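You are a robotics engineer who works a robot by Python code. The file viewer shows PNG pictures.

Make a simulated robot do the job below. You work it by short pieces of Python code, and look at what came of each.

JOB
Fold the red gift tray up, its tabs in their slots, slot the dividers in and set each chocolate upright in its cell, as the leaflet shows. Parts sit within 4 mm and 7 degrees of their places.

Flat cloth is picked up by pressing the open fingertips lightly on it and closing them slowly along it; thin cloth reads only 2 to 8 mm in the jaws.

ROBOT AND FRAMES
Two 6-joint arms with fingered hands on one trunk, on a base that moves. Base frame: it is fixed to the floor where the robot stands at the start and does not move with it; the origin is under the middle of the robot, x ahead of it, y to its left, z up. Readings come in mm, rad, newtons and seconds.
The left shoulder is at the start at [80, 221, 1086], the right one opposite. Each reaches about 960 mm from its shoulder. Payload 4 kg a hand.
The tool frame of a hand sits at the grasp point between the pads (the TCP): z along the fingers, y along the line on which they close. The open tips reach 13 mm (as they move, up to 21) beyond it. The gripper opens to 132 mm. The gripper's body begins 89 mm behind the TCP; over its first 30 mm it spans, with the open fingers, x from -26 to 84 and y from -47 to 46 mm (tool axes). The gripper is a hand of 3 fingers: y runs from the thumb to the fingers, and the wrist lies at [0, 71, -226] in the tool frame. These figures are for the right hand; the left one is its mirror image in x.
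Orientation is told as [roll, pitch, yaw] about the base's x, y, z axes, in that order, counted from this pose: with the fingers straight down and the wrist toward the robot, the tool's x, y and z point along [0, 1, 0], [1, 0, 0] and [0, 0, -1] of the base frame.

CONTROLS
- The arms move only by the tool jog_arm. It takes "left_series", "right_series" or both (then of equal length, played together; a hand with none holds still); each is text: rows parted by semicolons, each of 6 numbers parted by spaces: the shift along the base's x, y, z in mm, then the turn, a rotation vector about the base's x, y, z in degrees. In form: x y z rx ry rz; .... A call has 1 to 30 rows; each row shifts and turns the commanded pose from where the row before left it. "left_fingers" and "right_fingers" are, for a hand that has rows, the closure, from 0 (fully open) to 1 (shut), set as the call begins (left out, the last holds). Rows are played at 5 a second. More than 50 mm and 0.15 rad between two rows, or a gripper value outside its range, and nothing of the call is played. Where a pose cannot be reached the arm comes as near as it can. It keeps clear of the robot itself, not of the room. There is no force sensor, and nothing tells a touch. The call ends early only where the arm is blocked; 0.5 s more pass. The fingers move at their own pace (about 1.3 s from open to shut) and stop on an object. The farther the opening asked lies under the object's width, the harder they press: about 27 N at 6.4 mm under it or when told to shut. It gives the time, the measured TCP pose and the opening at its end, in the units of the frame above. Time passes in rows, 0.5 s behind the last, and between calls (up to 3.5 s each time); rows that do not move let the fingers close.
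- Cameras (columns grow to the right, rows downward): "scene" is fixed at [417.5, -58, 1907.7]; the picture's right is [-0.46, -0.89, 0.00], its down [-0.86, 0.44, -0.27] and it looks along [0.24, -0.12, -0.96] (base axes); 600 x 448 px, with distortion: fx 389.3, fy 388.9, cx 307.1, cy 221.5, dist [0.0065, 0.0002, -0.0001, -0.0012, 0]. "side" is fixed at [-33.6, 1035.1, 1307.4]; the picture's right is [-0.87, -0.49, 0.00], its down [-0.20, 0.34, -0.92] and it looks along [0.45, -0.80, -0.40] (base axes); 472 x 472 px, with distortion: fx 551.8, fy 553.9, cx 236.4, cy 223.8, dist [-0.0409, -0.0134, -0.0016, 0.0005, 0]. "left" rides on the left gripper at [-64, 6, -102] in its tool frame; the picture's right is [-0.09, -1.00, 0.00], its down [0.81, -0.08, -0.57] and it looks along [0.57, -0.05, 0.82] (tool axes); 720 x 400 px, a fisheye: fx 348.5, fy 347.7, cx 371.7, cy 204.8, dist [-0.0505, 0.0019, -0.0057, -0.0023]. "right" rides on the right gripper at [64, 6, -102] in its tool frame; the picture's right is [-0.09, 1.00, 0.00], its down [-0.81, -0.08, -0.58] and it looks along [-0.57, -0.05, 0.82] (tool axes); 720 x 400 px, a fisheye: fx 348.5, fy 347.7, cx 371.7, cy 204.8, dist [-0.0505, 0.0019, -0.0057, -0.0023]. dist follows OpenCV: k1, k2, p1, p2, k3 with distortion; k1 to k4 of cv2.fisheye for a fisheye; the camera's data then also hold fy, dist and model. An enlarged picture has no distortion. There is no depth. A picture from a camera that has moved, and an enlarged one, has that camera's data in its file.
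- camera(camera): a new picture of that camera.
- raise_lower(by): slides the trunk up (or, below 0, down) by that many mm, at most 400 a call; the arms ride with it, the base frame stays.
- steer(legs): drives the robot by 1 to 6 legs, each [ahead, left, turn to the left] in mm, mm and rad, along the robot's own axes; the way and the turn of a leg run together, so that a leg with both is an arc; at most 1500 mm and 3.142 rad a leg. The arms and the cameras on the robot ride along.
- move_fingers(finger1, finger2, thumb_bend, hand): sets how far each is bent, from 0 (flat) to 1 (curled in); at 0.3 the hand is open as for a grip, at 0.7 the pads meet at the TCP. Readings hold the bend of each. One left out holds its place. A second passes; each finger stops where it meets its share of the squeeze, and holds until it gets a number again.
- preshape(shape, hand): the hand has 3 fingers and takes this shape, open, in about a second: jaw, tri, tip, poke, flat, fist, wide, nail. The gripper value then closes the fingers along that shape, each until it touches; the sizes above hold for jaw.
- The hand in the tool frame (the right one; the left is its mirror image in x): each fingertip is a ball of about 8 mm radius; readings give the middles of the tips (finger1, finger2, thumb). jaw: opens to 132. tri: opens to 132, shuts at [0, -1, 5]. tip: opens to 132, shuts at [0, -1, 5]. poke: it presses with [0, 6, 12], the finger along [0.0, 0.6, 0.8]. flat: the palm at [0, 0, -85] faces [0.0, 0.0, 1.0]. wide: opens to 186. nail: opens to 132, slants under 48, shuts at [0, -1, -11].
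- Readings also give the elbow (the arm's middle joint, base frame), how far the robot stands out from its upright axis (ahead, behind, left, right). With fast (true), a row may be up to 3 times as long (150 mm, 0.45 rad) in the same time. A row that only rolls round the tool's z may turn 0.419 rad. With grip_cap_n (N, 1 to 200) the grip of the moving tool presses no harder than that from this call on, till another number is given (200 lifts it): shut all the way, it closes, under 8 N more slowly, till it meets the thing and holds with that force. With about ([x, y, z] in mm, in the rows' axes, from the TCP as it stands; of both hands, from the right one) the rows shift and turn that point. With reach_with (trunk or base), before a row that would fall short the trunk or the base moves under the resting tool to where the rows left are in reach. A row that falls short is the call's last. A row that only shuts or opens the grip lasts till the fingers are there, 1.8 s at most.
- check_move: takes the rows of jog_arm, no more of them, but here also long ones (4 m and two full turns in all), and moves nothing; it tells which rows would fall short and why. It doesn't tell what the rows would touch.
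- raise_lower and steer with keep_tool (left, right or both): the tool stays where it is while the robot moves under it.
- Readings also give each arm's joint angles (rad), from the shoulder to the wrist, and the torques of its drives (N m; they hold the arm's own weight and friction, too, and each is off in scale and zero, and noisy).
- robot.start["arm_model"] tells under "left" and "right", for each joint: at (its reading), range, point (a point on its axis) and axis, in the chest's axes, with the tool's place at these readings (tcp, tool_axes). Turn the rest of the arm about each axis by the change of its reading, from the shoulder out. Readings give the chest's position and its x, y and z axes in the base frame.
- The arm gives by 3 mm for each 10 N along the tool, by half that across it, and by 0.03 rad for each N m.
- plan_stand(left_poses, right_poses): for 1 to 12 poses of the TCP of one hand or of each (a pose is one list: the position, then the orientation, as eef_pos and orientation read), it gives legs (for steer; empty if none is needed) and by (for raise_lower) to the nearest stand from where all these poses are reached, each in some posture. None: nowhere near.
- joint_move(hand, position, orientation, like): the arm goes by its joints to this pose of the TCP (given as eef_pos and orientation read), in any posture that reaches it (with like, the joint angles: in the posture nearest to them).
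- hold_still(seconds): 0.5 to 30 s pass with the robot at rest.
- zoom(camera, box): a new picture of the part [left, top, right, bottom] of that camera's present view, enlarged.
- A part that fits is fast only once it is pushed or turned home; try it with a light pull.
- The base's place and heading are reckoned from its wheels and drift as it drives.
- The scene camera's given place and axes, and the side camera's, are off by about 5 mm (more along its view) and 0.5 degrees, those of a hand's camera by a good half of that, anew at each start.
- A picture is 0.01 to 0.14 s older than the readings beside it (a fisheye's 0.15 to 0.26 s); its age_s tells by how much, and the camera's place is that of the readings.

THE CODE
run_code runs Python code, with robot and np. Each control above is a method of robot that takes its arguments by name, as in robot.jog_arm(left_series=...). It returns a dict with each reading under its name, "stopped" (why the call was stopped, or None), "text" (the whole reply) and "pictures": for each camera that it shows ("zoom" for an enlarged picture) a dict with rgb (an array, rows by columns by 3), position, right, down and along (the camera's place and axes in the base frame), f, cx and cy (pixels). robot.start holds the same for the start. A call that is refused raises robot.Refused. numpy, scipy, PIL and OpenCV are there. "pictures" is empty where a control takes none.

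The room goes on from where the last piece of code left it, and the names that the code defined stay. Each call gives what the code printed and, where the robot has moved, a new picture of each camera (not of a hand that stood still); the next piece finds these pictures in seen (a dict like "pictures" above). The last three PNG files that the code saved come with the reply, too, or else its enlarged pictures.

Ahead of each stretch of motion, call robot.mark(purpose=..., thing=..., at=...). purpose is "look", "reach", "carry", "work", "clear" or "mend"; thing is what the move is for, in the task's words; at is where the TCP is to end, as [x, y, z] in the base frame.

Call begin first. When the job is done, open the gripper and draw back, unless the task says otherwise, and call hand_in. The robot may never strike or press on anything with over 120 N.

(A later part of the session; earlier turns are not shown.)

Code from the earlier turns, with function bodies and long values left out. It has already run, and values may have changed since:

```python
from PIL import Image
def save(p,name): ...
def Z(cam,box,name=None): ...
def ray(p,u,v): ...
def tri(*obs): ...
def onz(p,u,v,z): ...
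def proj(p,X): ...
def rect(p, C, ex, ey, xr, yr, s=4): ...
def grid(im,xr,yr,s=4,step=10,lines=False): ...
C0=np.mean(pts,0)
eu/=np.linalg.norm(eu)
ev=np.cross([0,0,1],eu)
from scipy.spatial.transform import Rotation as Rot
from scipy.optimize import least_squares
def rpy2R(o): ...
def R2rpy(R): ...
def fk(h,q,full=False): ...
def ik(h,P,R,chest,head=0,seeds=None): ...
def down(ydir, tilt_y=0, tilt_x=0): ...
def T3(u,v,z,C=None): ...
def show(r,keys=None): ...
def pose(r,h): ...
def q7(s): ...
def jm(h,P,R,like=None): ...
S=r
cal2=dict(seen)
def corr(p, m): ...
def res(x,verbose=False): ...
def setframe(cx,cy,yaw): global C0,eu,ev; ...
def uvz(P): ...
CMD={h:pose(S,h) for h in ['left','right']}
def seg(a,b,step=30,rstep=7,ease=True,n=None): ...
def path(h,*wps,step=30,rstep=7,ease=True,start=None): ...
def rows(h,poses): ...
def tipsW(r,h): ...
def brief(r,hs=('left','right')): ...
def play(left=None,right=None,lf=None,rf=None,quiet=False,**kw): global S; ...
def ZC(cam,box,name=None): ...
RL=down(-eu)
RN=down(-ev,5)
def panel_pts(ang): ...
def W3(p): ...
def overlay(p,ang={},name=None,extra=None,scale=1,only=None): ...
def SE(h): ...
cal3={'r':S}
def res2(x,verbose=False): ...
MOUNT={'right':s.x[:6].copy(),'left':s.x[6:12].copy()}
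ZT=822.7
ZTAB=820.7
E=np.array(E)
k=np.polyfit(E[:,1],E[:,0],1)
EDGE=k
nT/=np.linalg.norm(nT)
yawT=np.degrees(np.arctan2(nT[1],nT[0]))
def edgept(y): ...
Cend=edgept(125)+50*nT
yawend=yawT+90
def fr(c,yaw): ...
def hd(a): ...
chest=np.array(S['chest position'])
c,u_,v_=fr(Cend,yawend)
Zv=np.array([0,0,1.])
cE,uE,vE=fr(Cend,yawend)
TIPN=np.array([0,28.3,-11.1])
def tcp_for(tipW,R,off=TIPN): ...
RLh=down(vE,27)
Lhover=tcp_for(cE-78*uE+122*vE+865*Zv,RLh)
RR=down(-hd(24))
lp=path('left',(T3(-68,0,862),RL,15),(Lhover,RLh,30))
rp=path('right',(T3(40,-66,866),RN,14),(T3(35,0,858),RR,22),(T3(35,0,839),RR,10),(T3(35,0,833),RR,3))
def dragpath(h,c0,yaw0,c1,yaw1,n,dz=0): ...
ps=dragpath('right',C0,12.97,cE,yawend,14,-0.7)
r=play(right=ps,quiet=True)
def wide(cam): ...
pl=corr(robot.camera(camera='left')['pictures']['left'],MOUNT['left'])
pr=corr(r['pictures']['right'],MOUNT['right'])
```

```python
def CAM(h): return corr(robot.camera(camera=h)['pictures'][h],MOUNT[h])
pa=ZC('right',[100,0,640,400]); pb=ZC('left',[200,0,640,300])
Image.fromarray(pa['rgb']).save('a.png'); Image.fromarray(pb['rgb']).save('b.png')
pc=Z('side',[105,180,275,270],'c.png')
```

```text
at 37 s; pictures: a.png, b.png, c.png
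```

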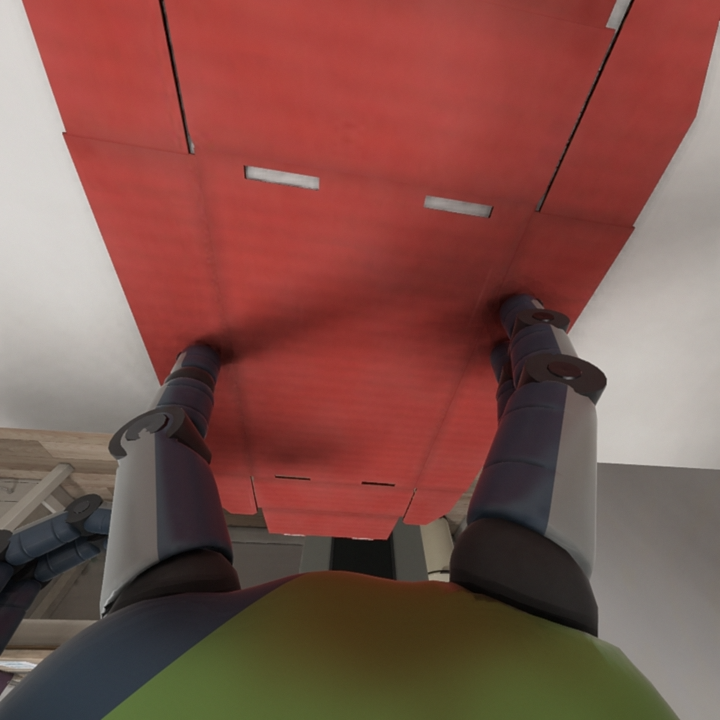

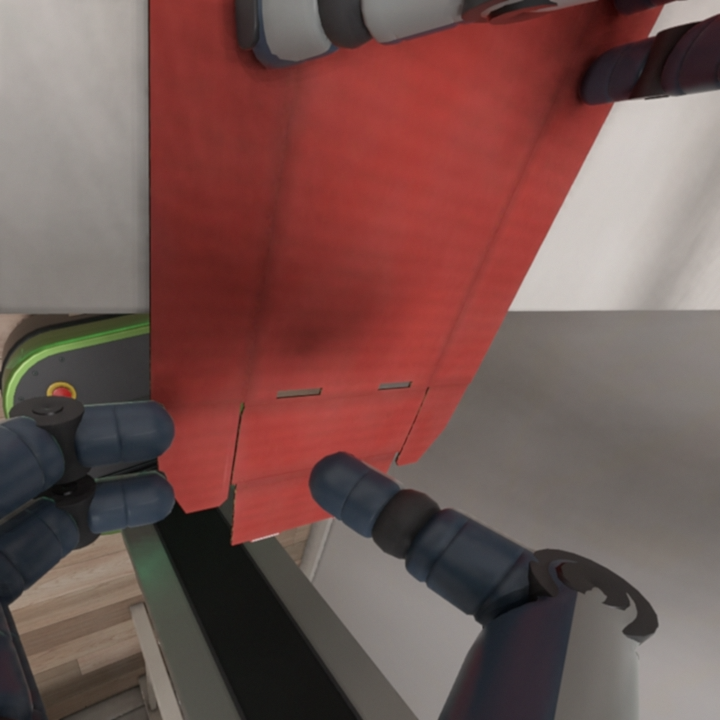

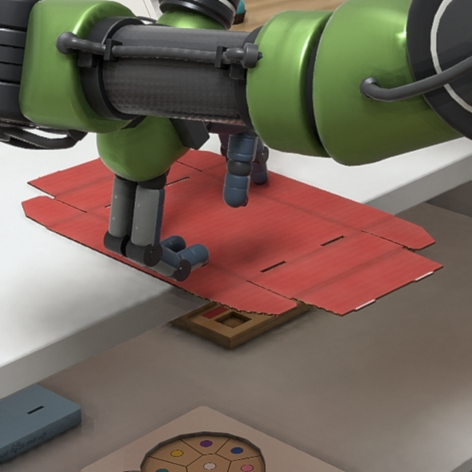

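```python
SC=1.0094
def W3(p): p=np.atleast_2d(p)*(SC/1.0147); return np.array([C0[0],C0[1],ZT])+p[:,:1]*eu+p[:,1:2]*ev+p[:,2:3]*np.array([0,0,1.])
def yawnow(): return np.degrees(np.arctan2(ev[1],ev[0]))
def fitpose(obs,freez=False,verbose=True):
    # obs: list of (pic,[(u,v,px,py)...]) u,v in unscaled blank units, on the blank's top plane
    def rs(x):
        c,u_,v_=fr(x[:2],x[2]); o=[]
        for p,L in obs:
            L=np.array(L,float); X=c+SC*(L[:,:1]*u_+L[:,1:2]*v_)+(ZT+x[3])*Zv
            o+=list((proj(p,X)-L[:,2:]).ravel())
        return np.r_[o,x[3]*(0.3 if freez else 100)]
    s_=least_squares(rs,[C0[0],C0[1],yawnow(),0])
    if verbose: print('pose',s_.x,'maxres',np.abs(s_.fun).max())
    return s_.x
oa=(pa,[(93.3,102.4,63,132),(93.3,-102.4,634,228),(91,45,245,173),(91,19.5,319,184),(91,-19.5,425,202),(91,-45,492,212),(-91,45,276,477),(-91,19.5,310,479),(-91,-19.5,361,483),(-91,-45,394,485)])
ob=(pb,[(-91,45,277,395),(-91,19.5,321,391),(-91,-19.5,379,386),(-91,-45,411,384),(-149.5,85.2,187,513)])
xa=fitpose([oa],True); xb=fitpose([ob]); x=fitpose([oa,ob])
setframe(*x[:3])
for y in [0,100,250]: print('edge',uvz(edgept(y)))
print('edge seen by left',uvz(onz(pb,100,313,ZTAB)),uvz(onz(pb,600,311,ZTAB)),'wall edge',uvz(onz(pb,150,100,ZT)),uvz(onz(pb,151,390,ZT)))
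```

```text
pose [618.98 118.82  77.08   0.33] maxres 1.333959567436807
pose [621.98 116.96  77.19   0.  ] maxres 0.5184585811368834
pose [619.54 118.11  77.33  -0.  ] maxres 5.737040238218697
edge [ -51.16 -132.56    0.  ]
edge [-54.29 -30.77   0.  ]
edge [-58.98 121.92   0.  ]
edge seen by left [-56.34 118.94 820.7 ] [ -46.84 -227.67  820.7 ] wall edge [ -4.82 102.72 822.7 ] [-82.5  103.31 822.7 ]
at 37 s; pictures: none, as the robot has not moved
```

```python
r=robot.preshape(shape='jaw',hand='right')
RH=down(-ev); RLh=down(ev,27)
robot.mark(purpose='reach',thing='red gift tray: floor panel and far long wall',at=tcp_for(T3(-85,93,809),RLh).round().tolist())
rp=path('right',(T3(40,-3,852),RH,8),(T3(55,-15,850),RH,5),(T3(55,-15,832),RH,6))
lp=path('left',(tcp_for(T3(-85,119,812),RLh),RLh,12),(tcp_for(T3(-85,93,809),RLh),RLh,8))
print(len(lp),len(rp))
r=play(left=lp,right=rp,rf=0.85)
pb=ZC('left',[200,0,640,300],'a.png')
pc=Z('side',[105,180,275,270],'b.png')
```

```text
11 13
left uvz [-86.5  61.9 809.5] err [-1.5 -0.8 -2.5] rerr [-0.2  0.3  0.3] w 39.4 tips [[-11.9, 26.5, -10.6], [11.7, 26.6, -10.5], [-0.5, -28.0, -12.0]] 
    tipsUVZ [[-74.8, 90.4, 806.7], [-98.4, 90.3, 806.7], [-85.8, 42.5, 833.0]] tq [-0.22, 9.74, -0.22, 6.12, 0.51, -0.39, -0.11]
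right uvz [ 56.9 -11.9 836.1] err [1.9 3.1 4.1] rerr [0.1 0.2 0.2] w 20.8 tips [[11.7, 17.3, 5.1], [-12.4, 18.1, 5.0], [-0.3, -17.3, 4.5]] 
    tipsUVZ [[68.6, -29.2, 830.9], [44.5, -30.1, 831.1], [56.5, 5.4, 831.6]] tq [1.06, 11.69, 0.92, 7.95, -0.16, 0.34, -0.12]
t 41.0 stopped None [] chest [174.5, 157.3, 1479.5]
at 41 s; pictures: scene, right, left, side, a.png, b.png
```

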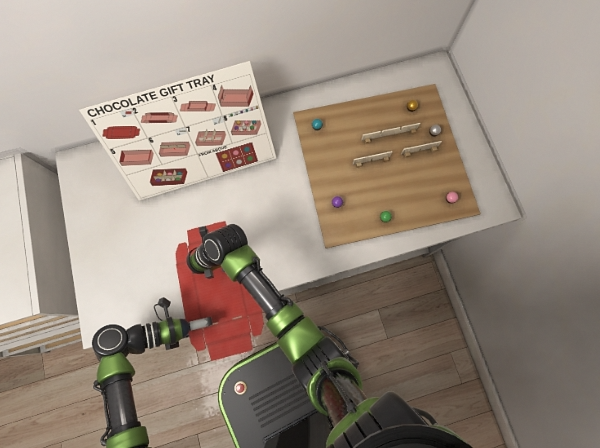

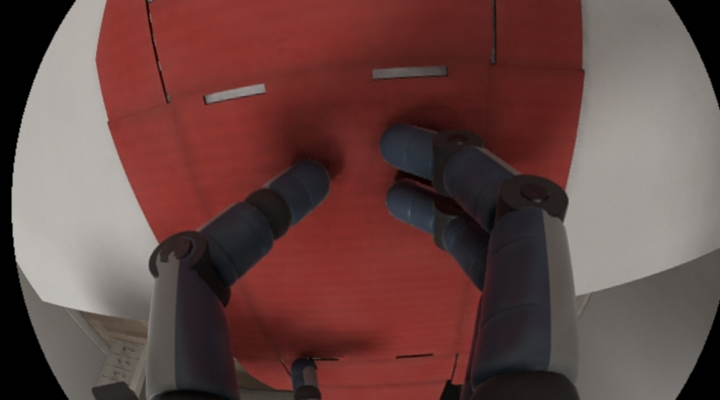

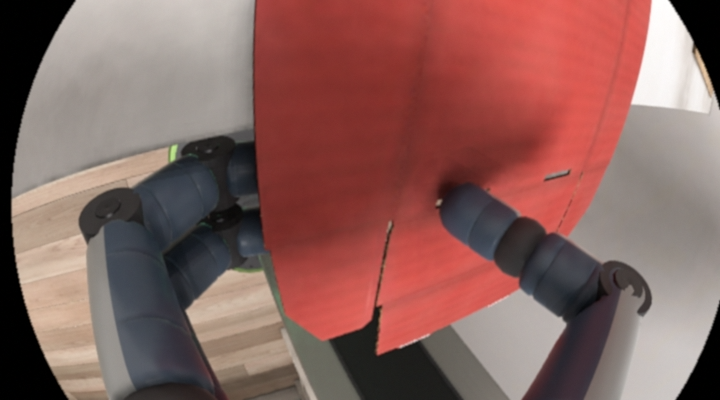

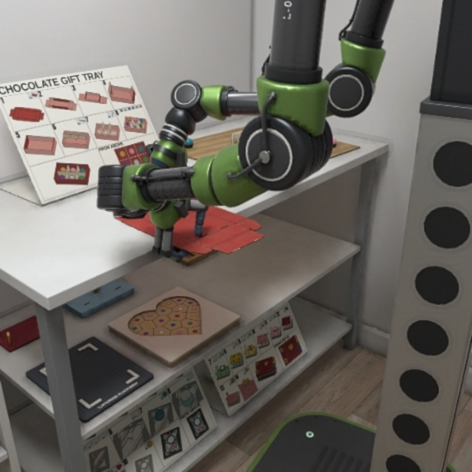

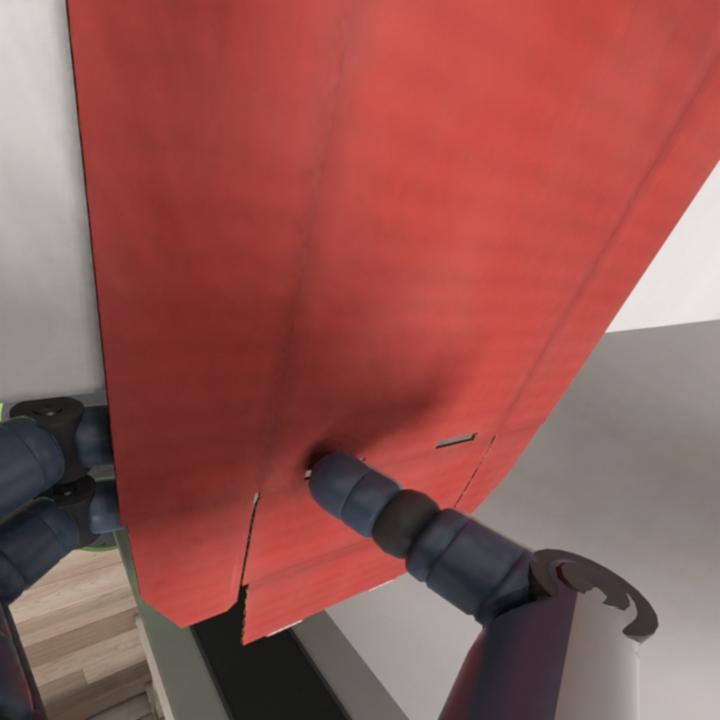

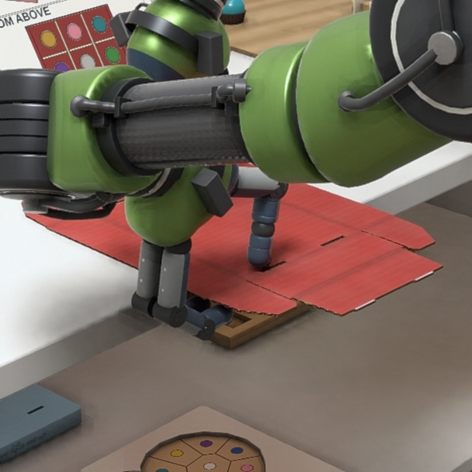

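```python
def arc_tip(th,r_,H=(61.6,821.7),d=9.2):
    t=np.radians(th); return H[0]+r_*np.cos(t)+d*np.sin(t), H[1]+r_*np.sin(t)-d*np.cos(t)
def wallposes(sv,u0,ths,R,r_=31,cv=0,cz=0):
    return [(tcp_for(T3(u0,sv*(arc_tip(t,r_)[0]+cv),arc_tip(t,r_)[1]+cz),R),R) for t in ths]
ps=wallposes(1,-85,[0,8,18,30,42,54,66,78,88,96,100],RLh,31,2.2,2.3)
robot.mark(purpose='work',thing='red gift tray: far long wall',at=ps[-1][0].round().tolist())
r=play(left=ps); brief(r,['right'])
pa=ZC('right',[40,0,640,400]); overlay(pa,{'F':100},'a.png')
pc=Z('side',[105,170,275,270],'b.png')
```

```text
left uvz [-85.8  35.8 855.5] err [-0.8 -1.4 -3.6] rerr [-0.2  0.3  0.4] w 39.2 tips [[-11.9, 27.4, -11.9], [11.7, 26.6, -10.5], [-0.5, -28.0, -12.0]] 
    tipsUVZ [[-74.1, 65.7, 853.5], [-97.7, 64.2, 852.7], [-85.1, 16.5, 879.0]] tq [-0.47, 8.4, -0.1, 6.8, 0.96, -0.39, -0.18]
t 43.7 stopped None [] chest [174.6, 157.0, 1479.4]
right uvz [ 56.4 -12.3 836.2] err [1.4 2.7 4.2] rerr [0.1 0.3 0.3] w 18.6 tips [[12.4, 16.7, 5.3], [-12.1, 18.1, 6.7], [0.4, -18.8, 4.5]] 
    tipsUVZ [[68.9, -29.0, 830.8], [44.4, -30.5, 829.6], [56.7, 6.5, 831.7]] tq [-0.27, 9.42, 1.07, 6.72, 0.62, 0.5, -0.02]
t 43.7 stopped None [] chest [174.6, 157.0, 1479.4]
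at 44 s; pictures: scene, left, side, a.png, b.png
```

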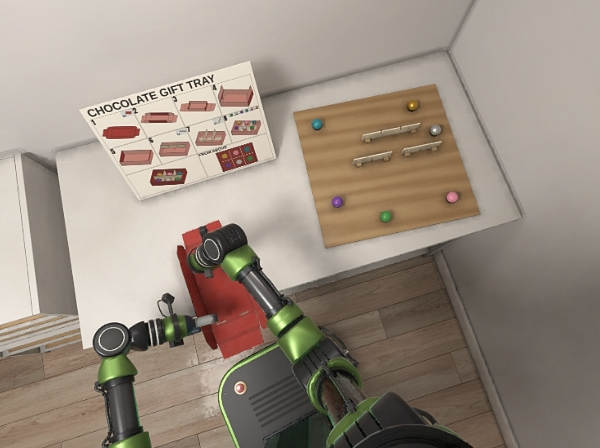

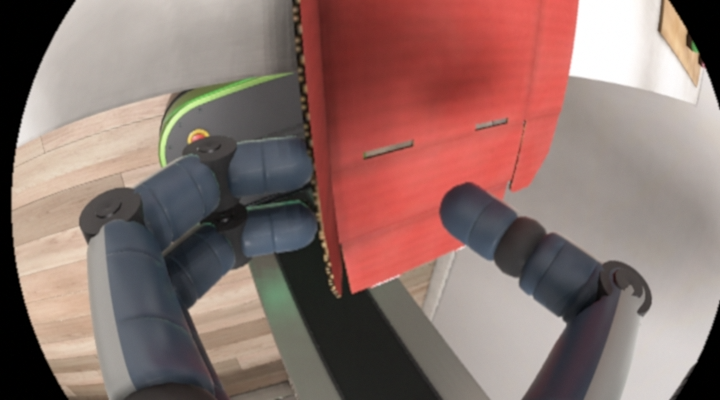

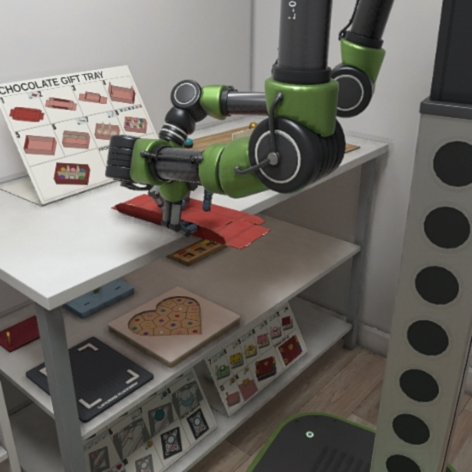

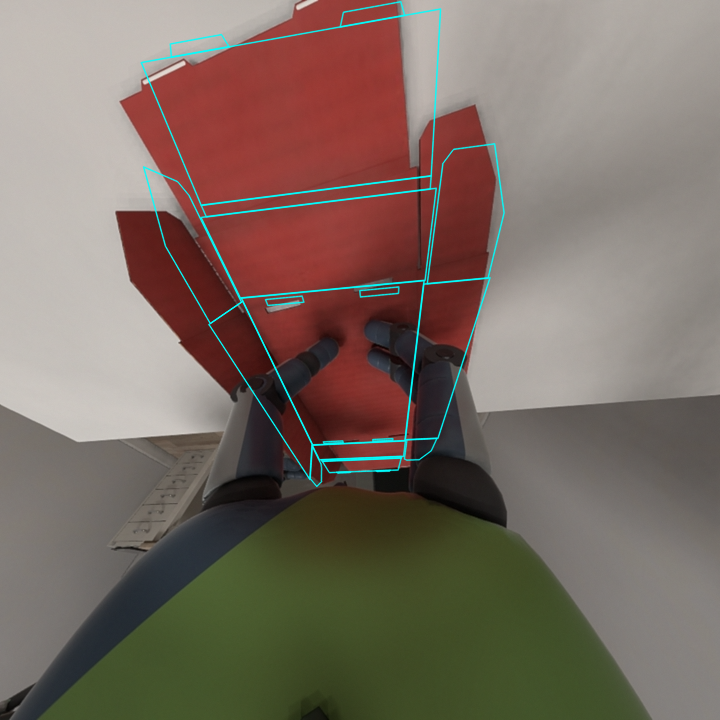

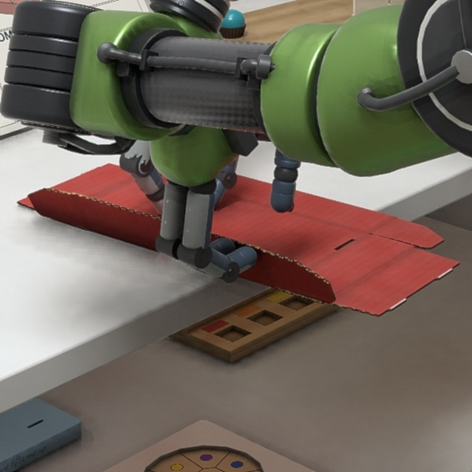

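```python
pa=ZC('right',[90,0,610,400],'a.png'); pb=ZC('left',[200,0,640,300],'b.png')
```

```text
at 44 s; pictures: a.png, b.png
```

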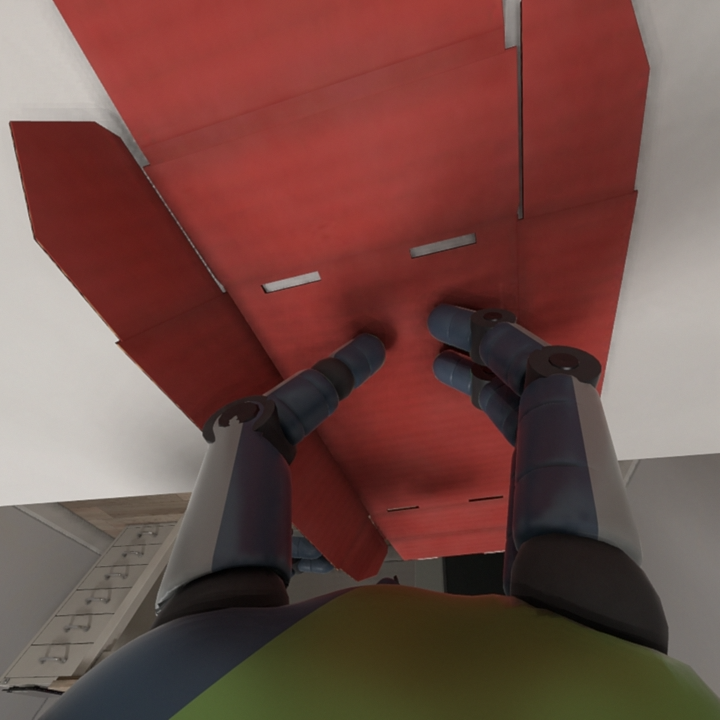

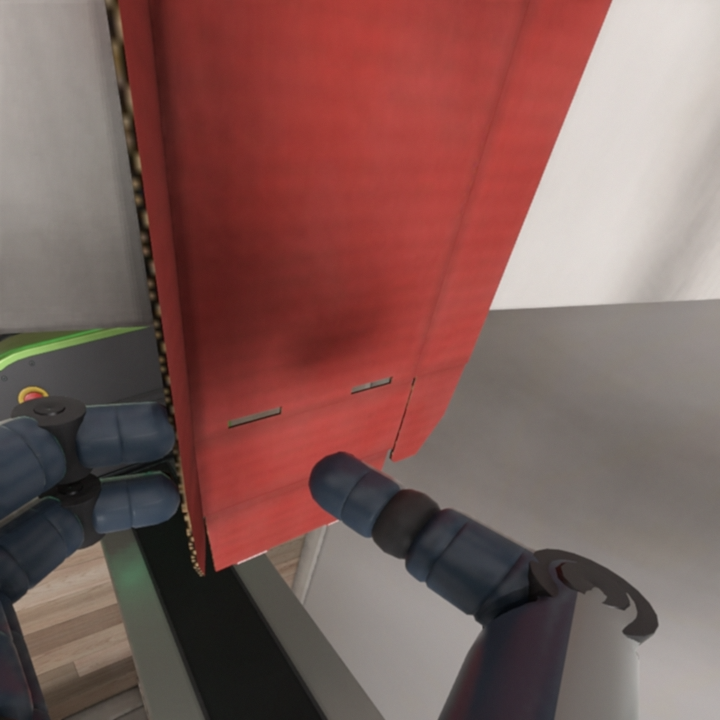

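```python
oa=(pa,[(93.3,-102.4,637,191),(137.5,-61.6,517,46),(91,45,263,288),(91,19.5,319,276),(91,-19.5,412,253),(91,-45,475,238),(-91,45,388,510),(-91,19.5,419,507),(-91,-19.5,470,500),(-91,-45,502,497)])
ob=(pb,[(-91,45,229,425),(-91,19.5,281,411),(-91,-19.5,352,390),(-91,-45,391,381)])
xa=fitpose([oa],True); xb=fitpose([ob],True); x=fitpose([oa,ob])
def fitang(p,ang,key,pts,idx=None):
    # pts: list of (panel,vertex,px,py)
    def rs(a):
        A=dict(ang)
        for k_,v in zip(key,a): A[k_]=v
        pp=panel_pts(A); return np.concatenate([proj(p,W3(pp[n][i]))[0]-[u,v] for n,i,u,v in pts])
    s_=least_squares(rs,[ang.get(k_,0) for k_ in key]); print(dict(zip(key,s_.x.round(1))),'res',s_.fun.round(0)); return s_.x
setframe(*xa[:3]); fitang(pa,{'F':60},['F'],[('F',2,116,343),('eFR',3,10,122),('eFR',4,33,238)])
setframe(*x[:3]); brief(S)
```

```text
pose [618.65 109.04  85.02  -0.93] maxres 1.3508111251935588
pose [620.73 107.8   84.83   0.25] maxres 1.249292543134743
pose [618.94 108.7   85.2   -0.  ] maxres 4.4470211872991285
{'F': np.float64(68.3)} res [-1.  1. -3. -5. -1. -2.]
left uvz [-80.3  56.7 855.5] err [-1.  -1.3 -3.6] rerr [-0.2  0.3  0.4] w 39.2 tips [[-11.9, 27.4, -11.9], [11.7, 26.6, -10.5], [-0.5, -28.0, -12.0]] 
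    tipsUVZ [[-64.6, 84.7, 853.5], [-88.2, 86.4, 852.7], [-82.2, 37.4, 879.0]] tq [-0.47, 8.4, -0.1, 6.8, 0.96, -0.39, -0.18]
right uvz [ 54.  -10.5 836.2] err [1.8 2.4 4.2] rerr [0.1 0.3 0.3] w 18.6 tips [[12.4, 16.7, 5.3], [-12.1, 18.1, 6.7], [0.4, -18.8, 4.5]] 
    tipsUVZ [[64.1, -28.7, 830.8], [39.6, -26.8, 829.6], [56.9, 8.1, 831.7]] tq [-0.27, 9.42, 1.07, 6.72, 0.62, 0.5, -0.02]
t 43.7 stopped None [] chest [174.6, 157.0, 1479.4]
at 44 s; pictures: none, as the robot has not moved
```

```python
RLh=down(ev,27)
robot.mark(purpose='work',thing='red gift tray: far long wall',at=tcp_for(T3(-20,108,848),RLh).round().tolist())
r=play(left=path('left',(tcp_for(T3(-72,108,848),RLh),RLh,10)))
pa=ZC('right',[90,0,610,400],'a.png')
```

```text
left uvz [-71.4  76.5 848.8] err [ 0.6 -1.2 -2.2] rerr [ 0.1  0.2 -0. ] w 39.2 tips [[-11.2, 27.3, -10.4], [11.7, 26.6, -10.5], [-0.5, -28.0, -12.0]] 
    tipsUVZ [[-60.2, 105.5, 845.7], [-83.1, 105.0, 846.2], [-70.8, 56.9, 872.2]] tq [-0.62, 6.92, -0.2, 7.42, 0.5, -0.05, -0.13]
t 44.9 stopped None [] chest [174.5, 156.9, 1479.4]
at 45 s; pictures: scene, left, side, a.png
```

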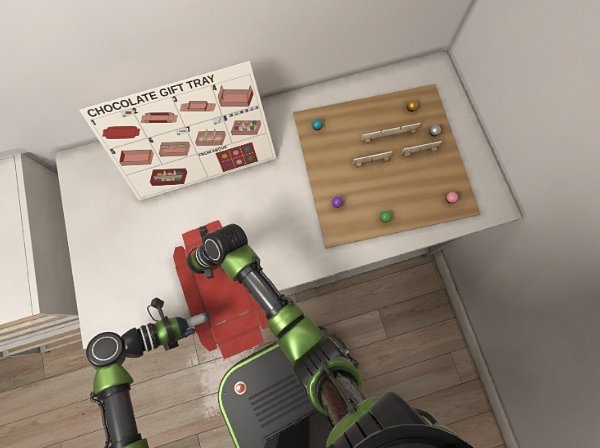

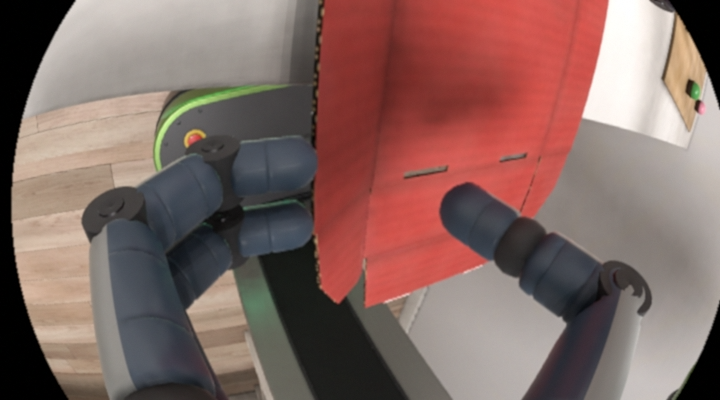

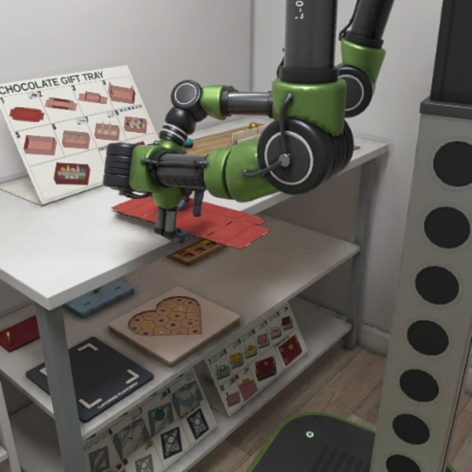

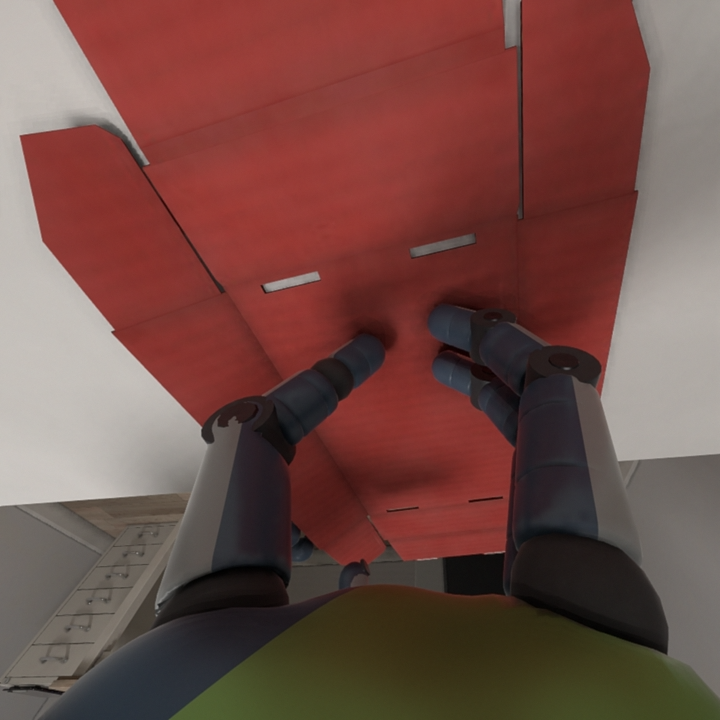

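```python
keep=(C0.copy(),yawnow())
setframe(*xa[:3]); fitang(pa,{'F':40},['F'],[('F',2,110,332),('eFR',3,20,135),('eFR',4,43,240)]); setframe(keep[0][0],keep[0][1],keep[1])
pb=ZC('left',[260,110,380,270],'a.png')
```

```text
{'F': np.float64(33.1)} res [ 2.  1. -1.  1. -0.  2.]
at 45 s; pictures: a.png
```

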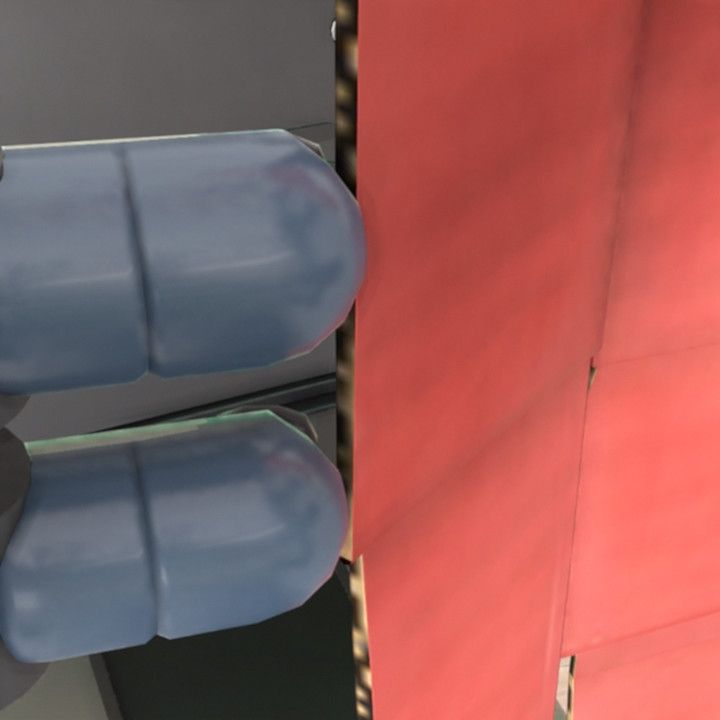

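```python
r=play(left=path('left',(tcp_for(T3(-72,110,835),RLh),RLh,6)))
pa=ZC('right',[90,0,610,400],'a.png')
```

```text
left uvz [-72.5  77.5 834.7] err [-0.5 -2.2 -3.3] rerr [ 0.1  0.2 -0.2] w 39.6 tips [[-12.6, 28.2, -10.9], [11.7, 26.6, -10.5], [-0.5, -28.0, -12.0]] 
    tipsUVZ [[-59.8, 107.5, 831.6], [-84.1, 106.0, 832.1], [-72.0, 58.0, 858.1]] tq [-0.44, 8.29, 0.19, 6.52, 0.54, -0.11, -0.16]
t 46.0 stopped None [] chest [174.7, 156.9, 1479.4]
at 46 s; pictures: scene, left, side, a.png
```

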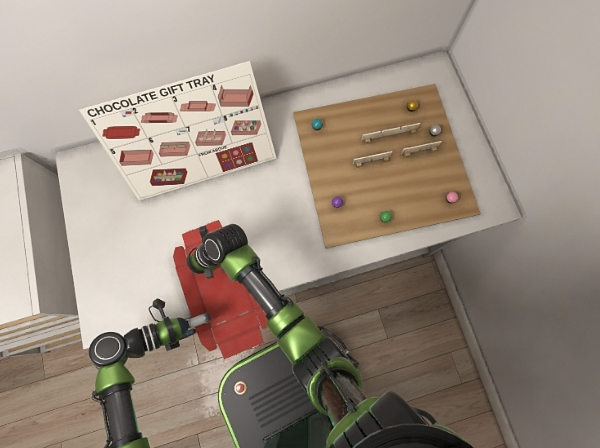

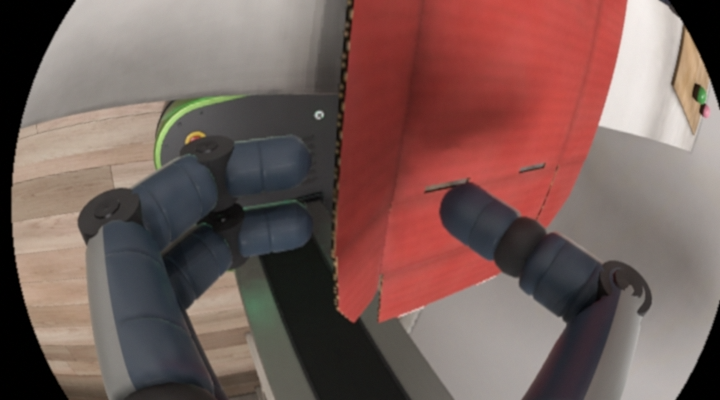

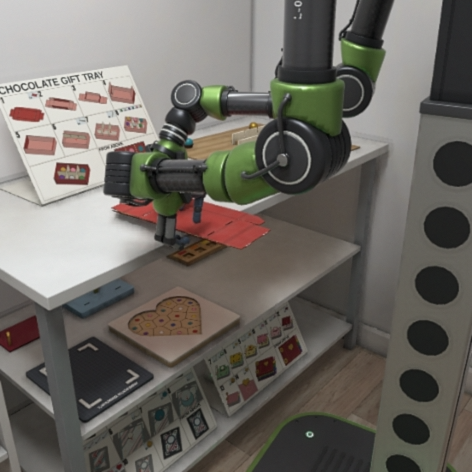

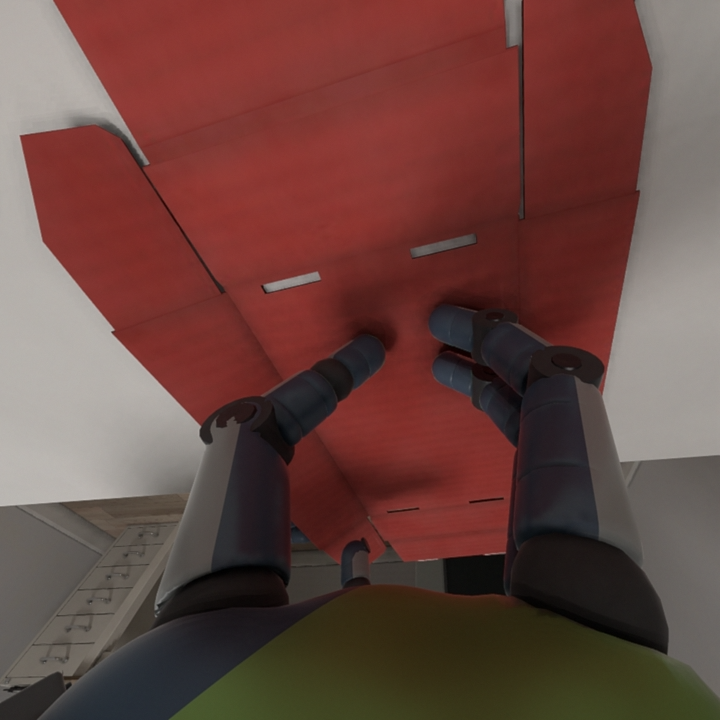

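```python
def wallposes(sv,u0,ths,R,rs_,cv=0,cz=0):
    rs_=np.interp(ths,[ths[0],ths[-1]],rs_)
    return [(tcp_for(T3(u0,sv*(arc_tip(t,q)[0]+cv),arc_tip(t,q)[1]+cz),R),R) for t,q in zip(ths,rs_)]
lp=path('left',(tcp_for(T3(-40,109,837),RLh),RLh,16),(tcp_for(T3(-15,105,836),RLh),RLh,12),ease=False)
lp+=wallposes(1,-15,[33,42,54,66,78,90,100,110,118,124,128],RLh,[35,30],2.5,3.0)
rp=[(CMD['right'][0]-Zv*k_,CMD['right'][1]) for k_ in (1,2,2.5)]
robot.mark(purpose='work',thing='red gift tray: far long wall',at=lp[-1][0].round().tolist())
r=play(left=lp,right=rp)
pa=ZC('right',[90,0,610,400],'a.png'); pb=ZC('left',[200,0,640,300],'b.png')
```

```text
left uvz [-16.2  22.8 854.8] err [-1.2  0.2 -2.2] rerr [ 0.3  0.1 -0.2] w 39.0 tips [[-11.5, 25.6, -12.3], [11.7, 26.5, -11.9], [-0.5, -28.0, -12.0]] 
    tipsUVZ [[-4.6, 51.2, 854.2], [-27.8, 51.9, 853.5], [-15.7, 3.2, 878.1]] tq [-1.72, 12.26, -0.35, 7.14, 0.83, -0.09, -0.16]
right uvz [ 54.2  -9.6 836.3] err [1.9 3.4 6.8] rerr [0.2 0.1 0.2] w 19.1 tips [[12.8, 18.0, 4.7], [-12.1, 19.3, 5.4], [0.4, -18.8, 4.5]] 
    tipsUVZ [[64.4, -29.1, 831.5], [39.6, -27.1, 830.9], [57.0, 9.0, 831.9]] tq [-0.37, 7.85, 1.32, 3.25, -0.09, 0.46, -0.02]
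t 50.0 stopped None [] chest [174.9, 157.6, 1479.5]
at 50 s; pictures: scene, left, side, a.png, b.png
```

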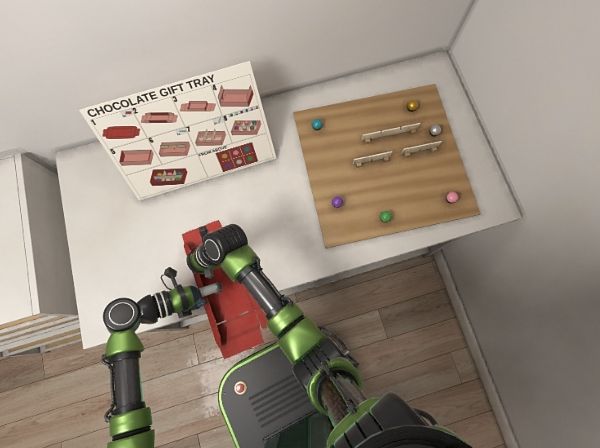

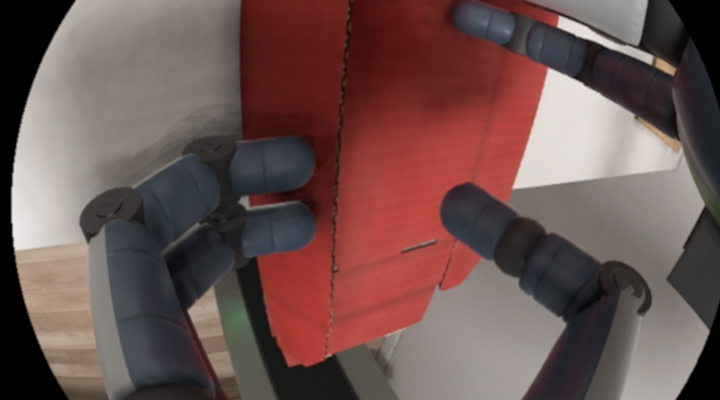

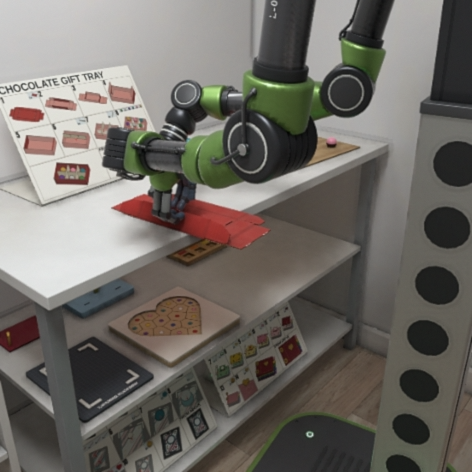

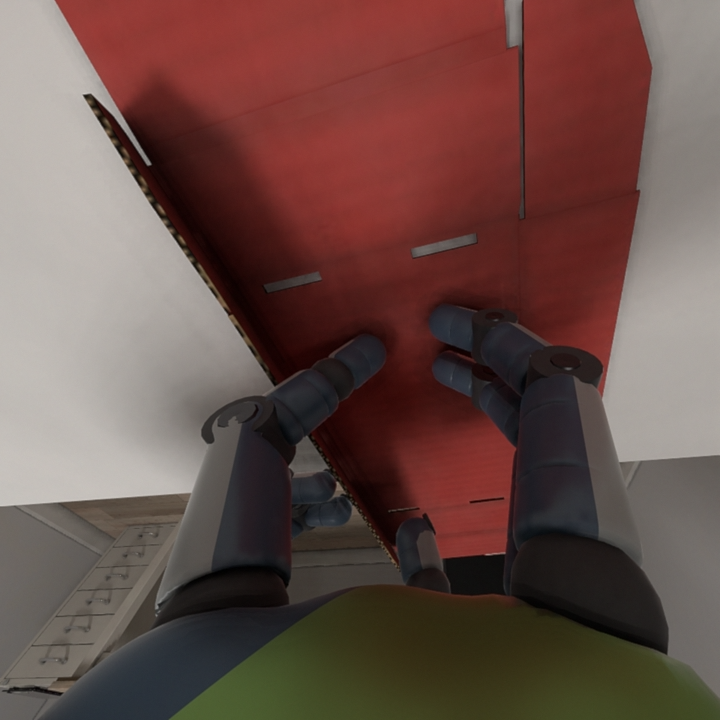

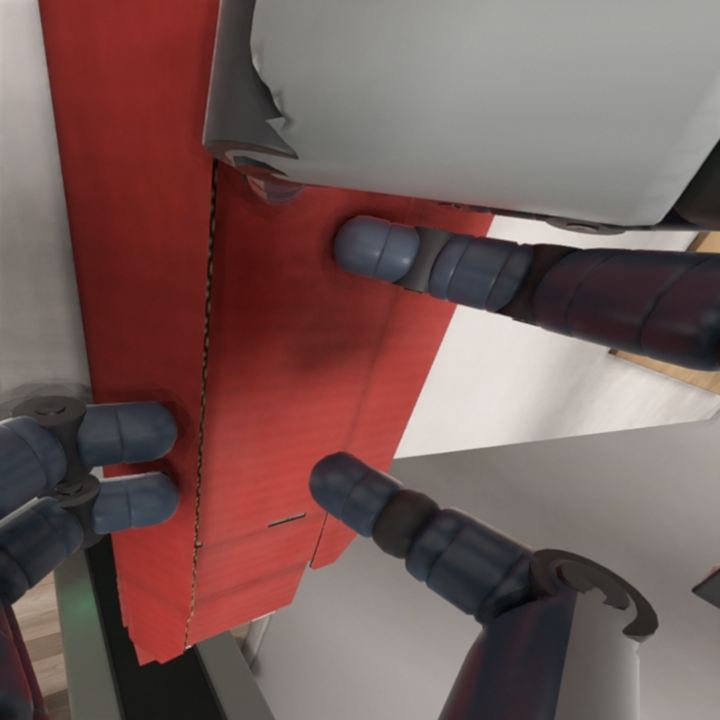

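```python
def withframe(x,f):
    keep=(C0.copy(),yawnow()); setframe(*x[:3])
    try: return f()
    finally: setframe(keep[0][0],keep[0][1],keep[1])
withframe(xa,lambda:fitang(pa,{'F':125},['F'],[('eFR',3,88,95)]))
fitang(pb,{'F':125},['F'],[('F',3,199,544)])
lp=wallposes(1,-15,[118,104,90,76,66],RLh,[30,33],2.5,3.0)
robot.mark(purpose='clear',thing='red gift tray: far long wall',at=lp[-1][0].round().tolist())
r=play(left=lp)
pa=ZC('right',[90,0,610,400],'a.png'); pb=ZC('left',[200,0,640,300],'b.png')
```

```text
{'F': np.float64(120.7)} res [0. 0.]
{'F': np.float64(186.0)} res [ 3. -2.]
left uvz [-16.5  52.6 847.9] err [-1.5 -1.8 -3.4] rerr [ 0.1  0.2 -0.2] w 39.8 tips [[-12.4, 28.2, -11.4], [11.8, 27.6, -11.8], [-0.5, -28.0, -12.0]] 
    tipsUVZ [[-4.0, 82.9, 845.3], [-28.2, 82.6, 846.0], [-16.0, 33.1, 871.3]] tq [0.17, 11.94, -0.32, 7.34, 0.52, -0.11, -0.08]
t 51.6 stopped None [] chest [175.1, 157.4, 1479.4]
at 52 s; pictures: scene, left, side, a.png, b.png
```

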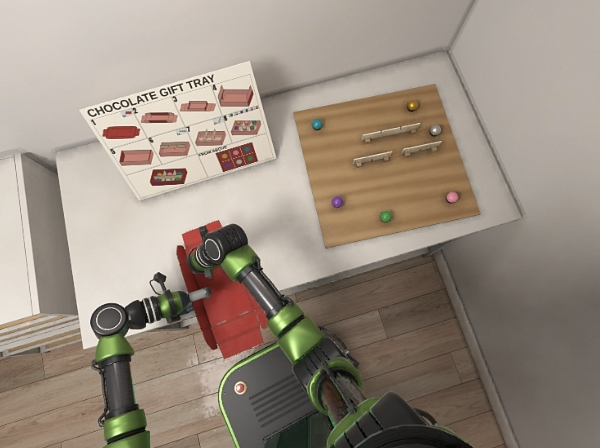

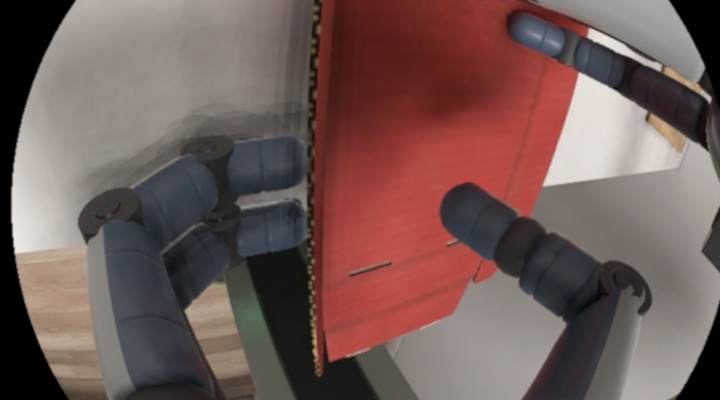

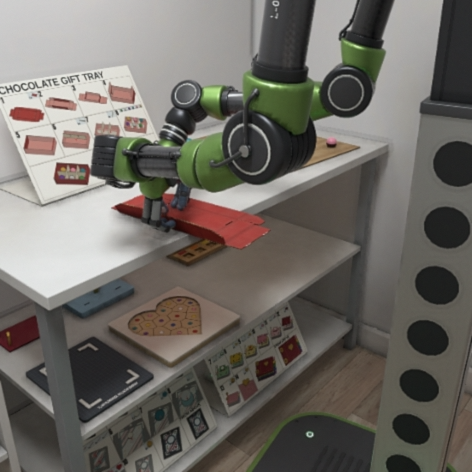

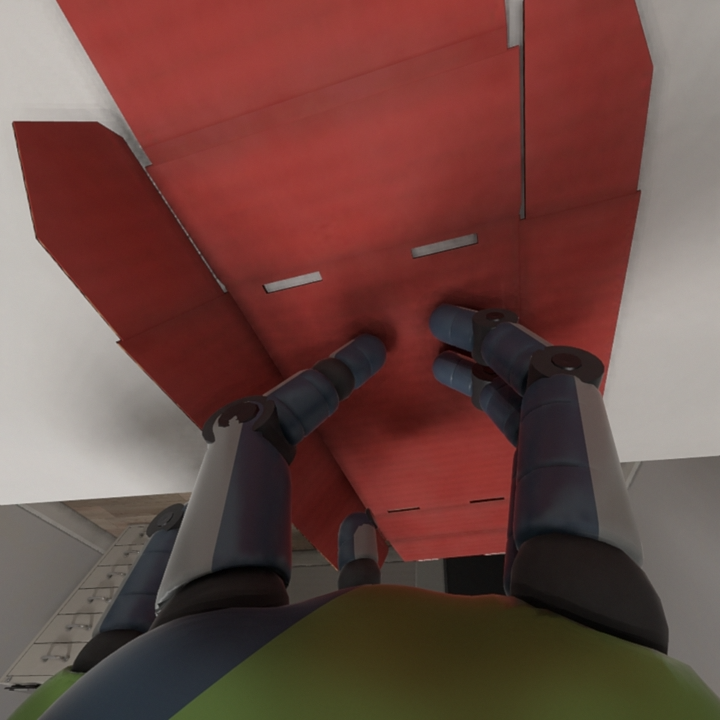

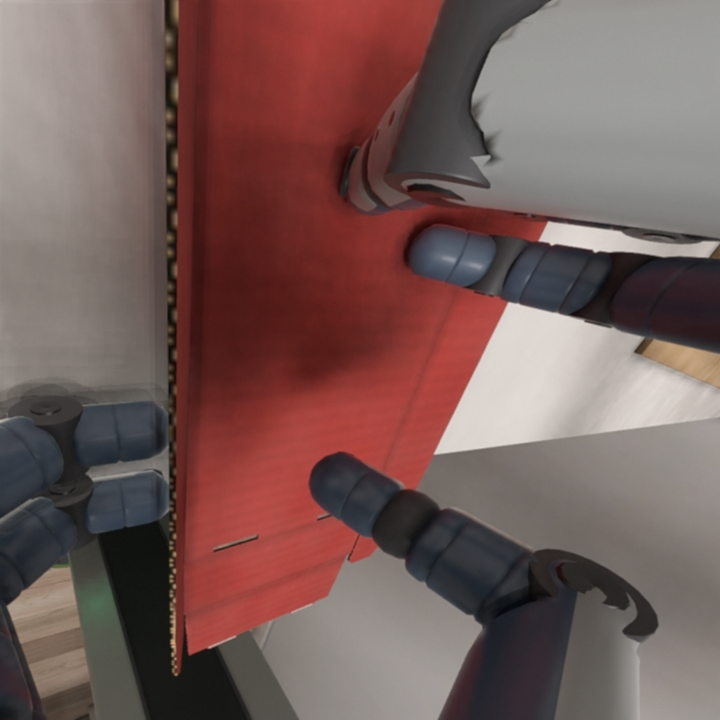

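```python
withframe(xa,lambda:fitang(pa,{'F':70},['F'],[('F',2,117,342),('eFR',3,13,122),('eFR',4,36,238)]))
RH=down(-ev)
rp=path('right',(T3(52,-14,841),RH,6),(T3(48,-24,841),RH,7),(T3(48,-24,829.5),RH,5),ease=False)
lp=[CMD['left']]*(len(rp)-1)+wallposes(1,-15,[76,90,104,118,130,140,147,153],RLh,[33,30],2.5,3.0)
robot.mark(purpose='work',thing='red gift tray: far long wall',at=lp[-1][0].round().tolist())
r=play(left=lp,right=rp,rf=0.92)
pa=ZC('right',[90,0,610,400],'a.png'); pb=ZC('left',[200,0,640,300],'b.png')
```

```text
{'F': np.float64(58.3)} res [ 1. -1.  8.  5.  6.  2.]
left uvz [-14.7  11.5 850. ] err [0.3 0.2 0.5] rerr [ 0.3  0.  -0.1] w 40.1 tips [[-12.4, 28.2, -11.4], [12.9, 26.5, -12.1], [-0.5, -28.0, -12.0]] 
    tipsUVZ [[-2.2, 41.8, 847.5], [-27.5, 40.6, 848.9], [-14.2, -8.1, 873.3]] tq [-3.22, 11.52, -0.11, 6.82, 0.95, 0.22, -0.28]
right uvz [ 49.1 -20.6 836.7] err [1.1 3.4 7.2] rerr [-0.1 -0.1  0.2] w 10.0 tips [[11.6, 13.2, 5.1], [-11.9, 13.4, 5.0], [-0.3, -12.7, 4.1]] 
    tipsUVZ [[60.7, -33.7, 831.6], [37.2, -34.0, 831.7], [48.7, -7.9, 832.6]] tq [-0.02, 8.33, 1.02, 4.33, 0.16, 0.96, -0.22]
t 55.0 stopped None [] chest [175.0, 157.7, 1479.8]
at 55 s; pictures: scene, right, left, side, a.png, b.png
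```

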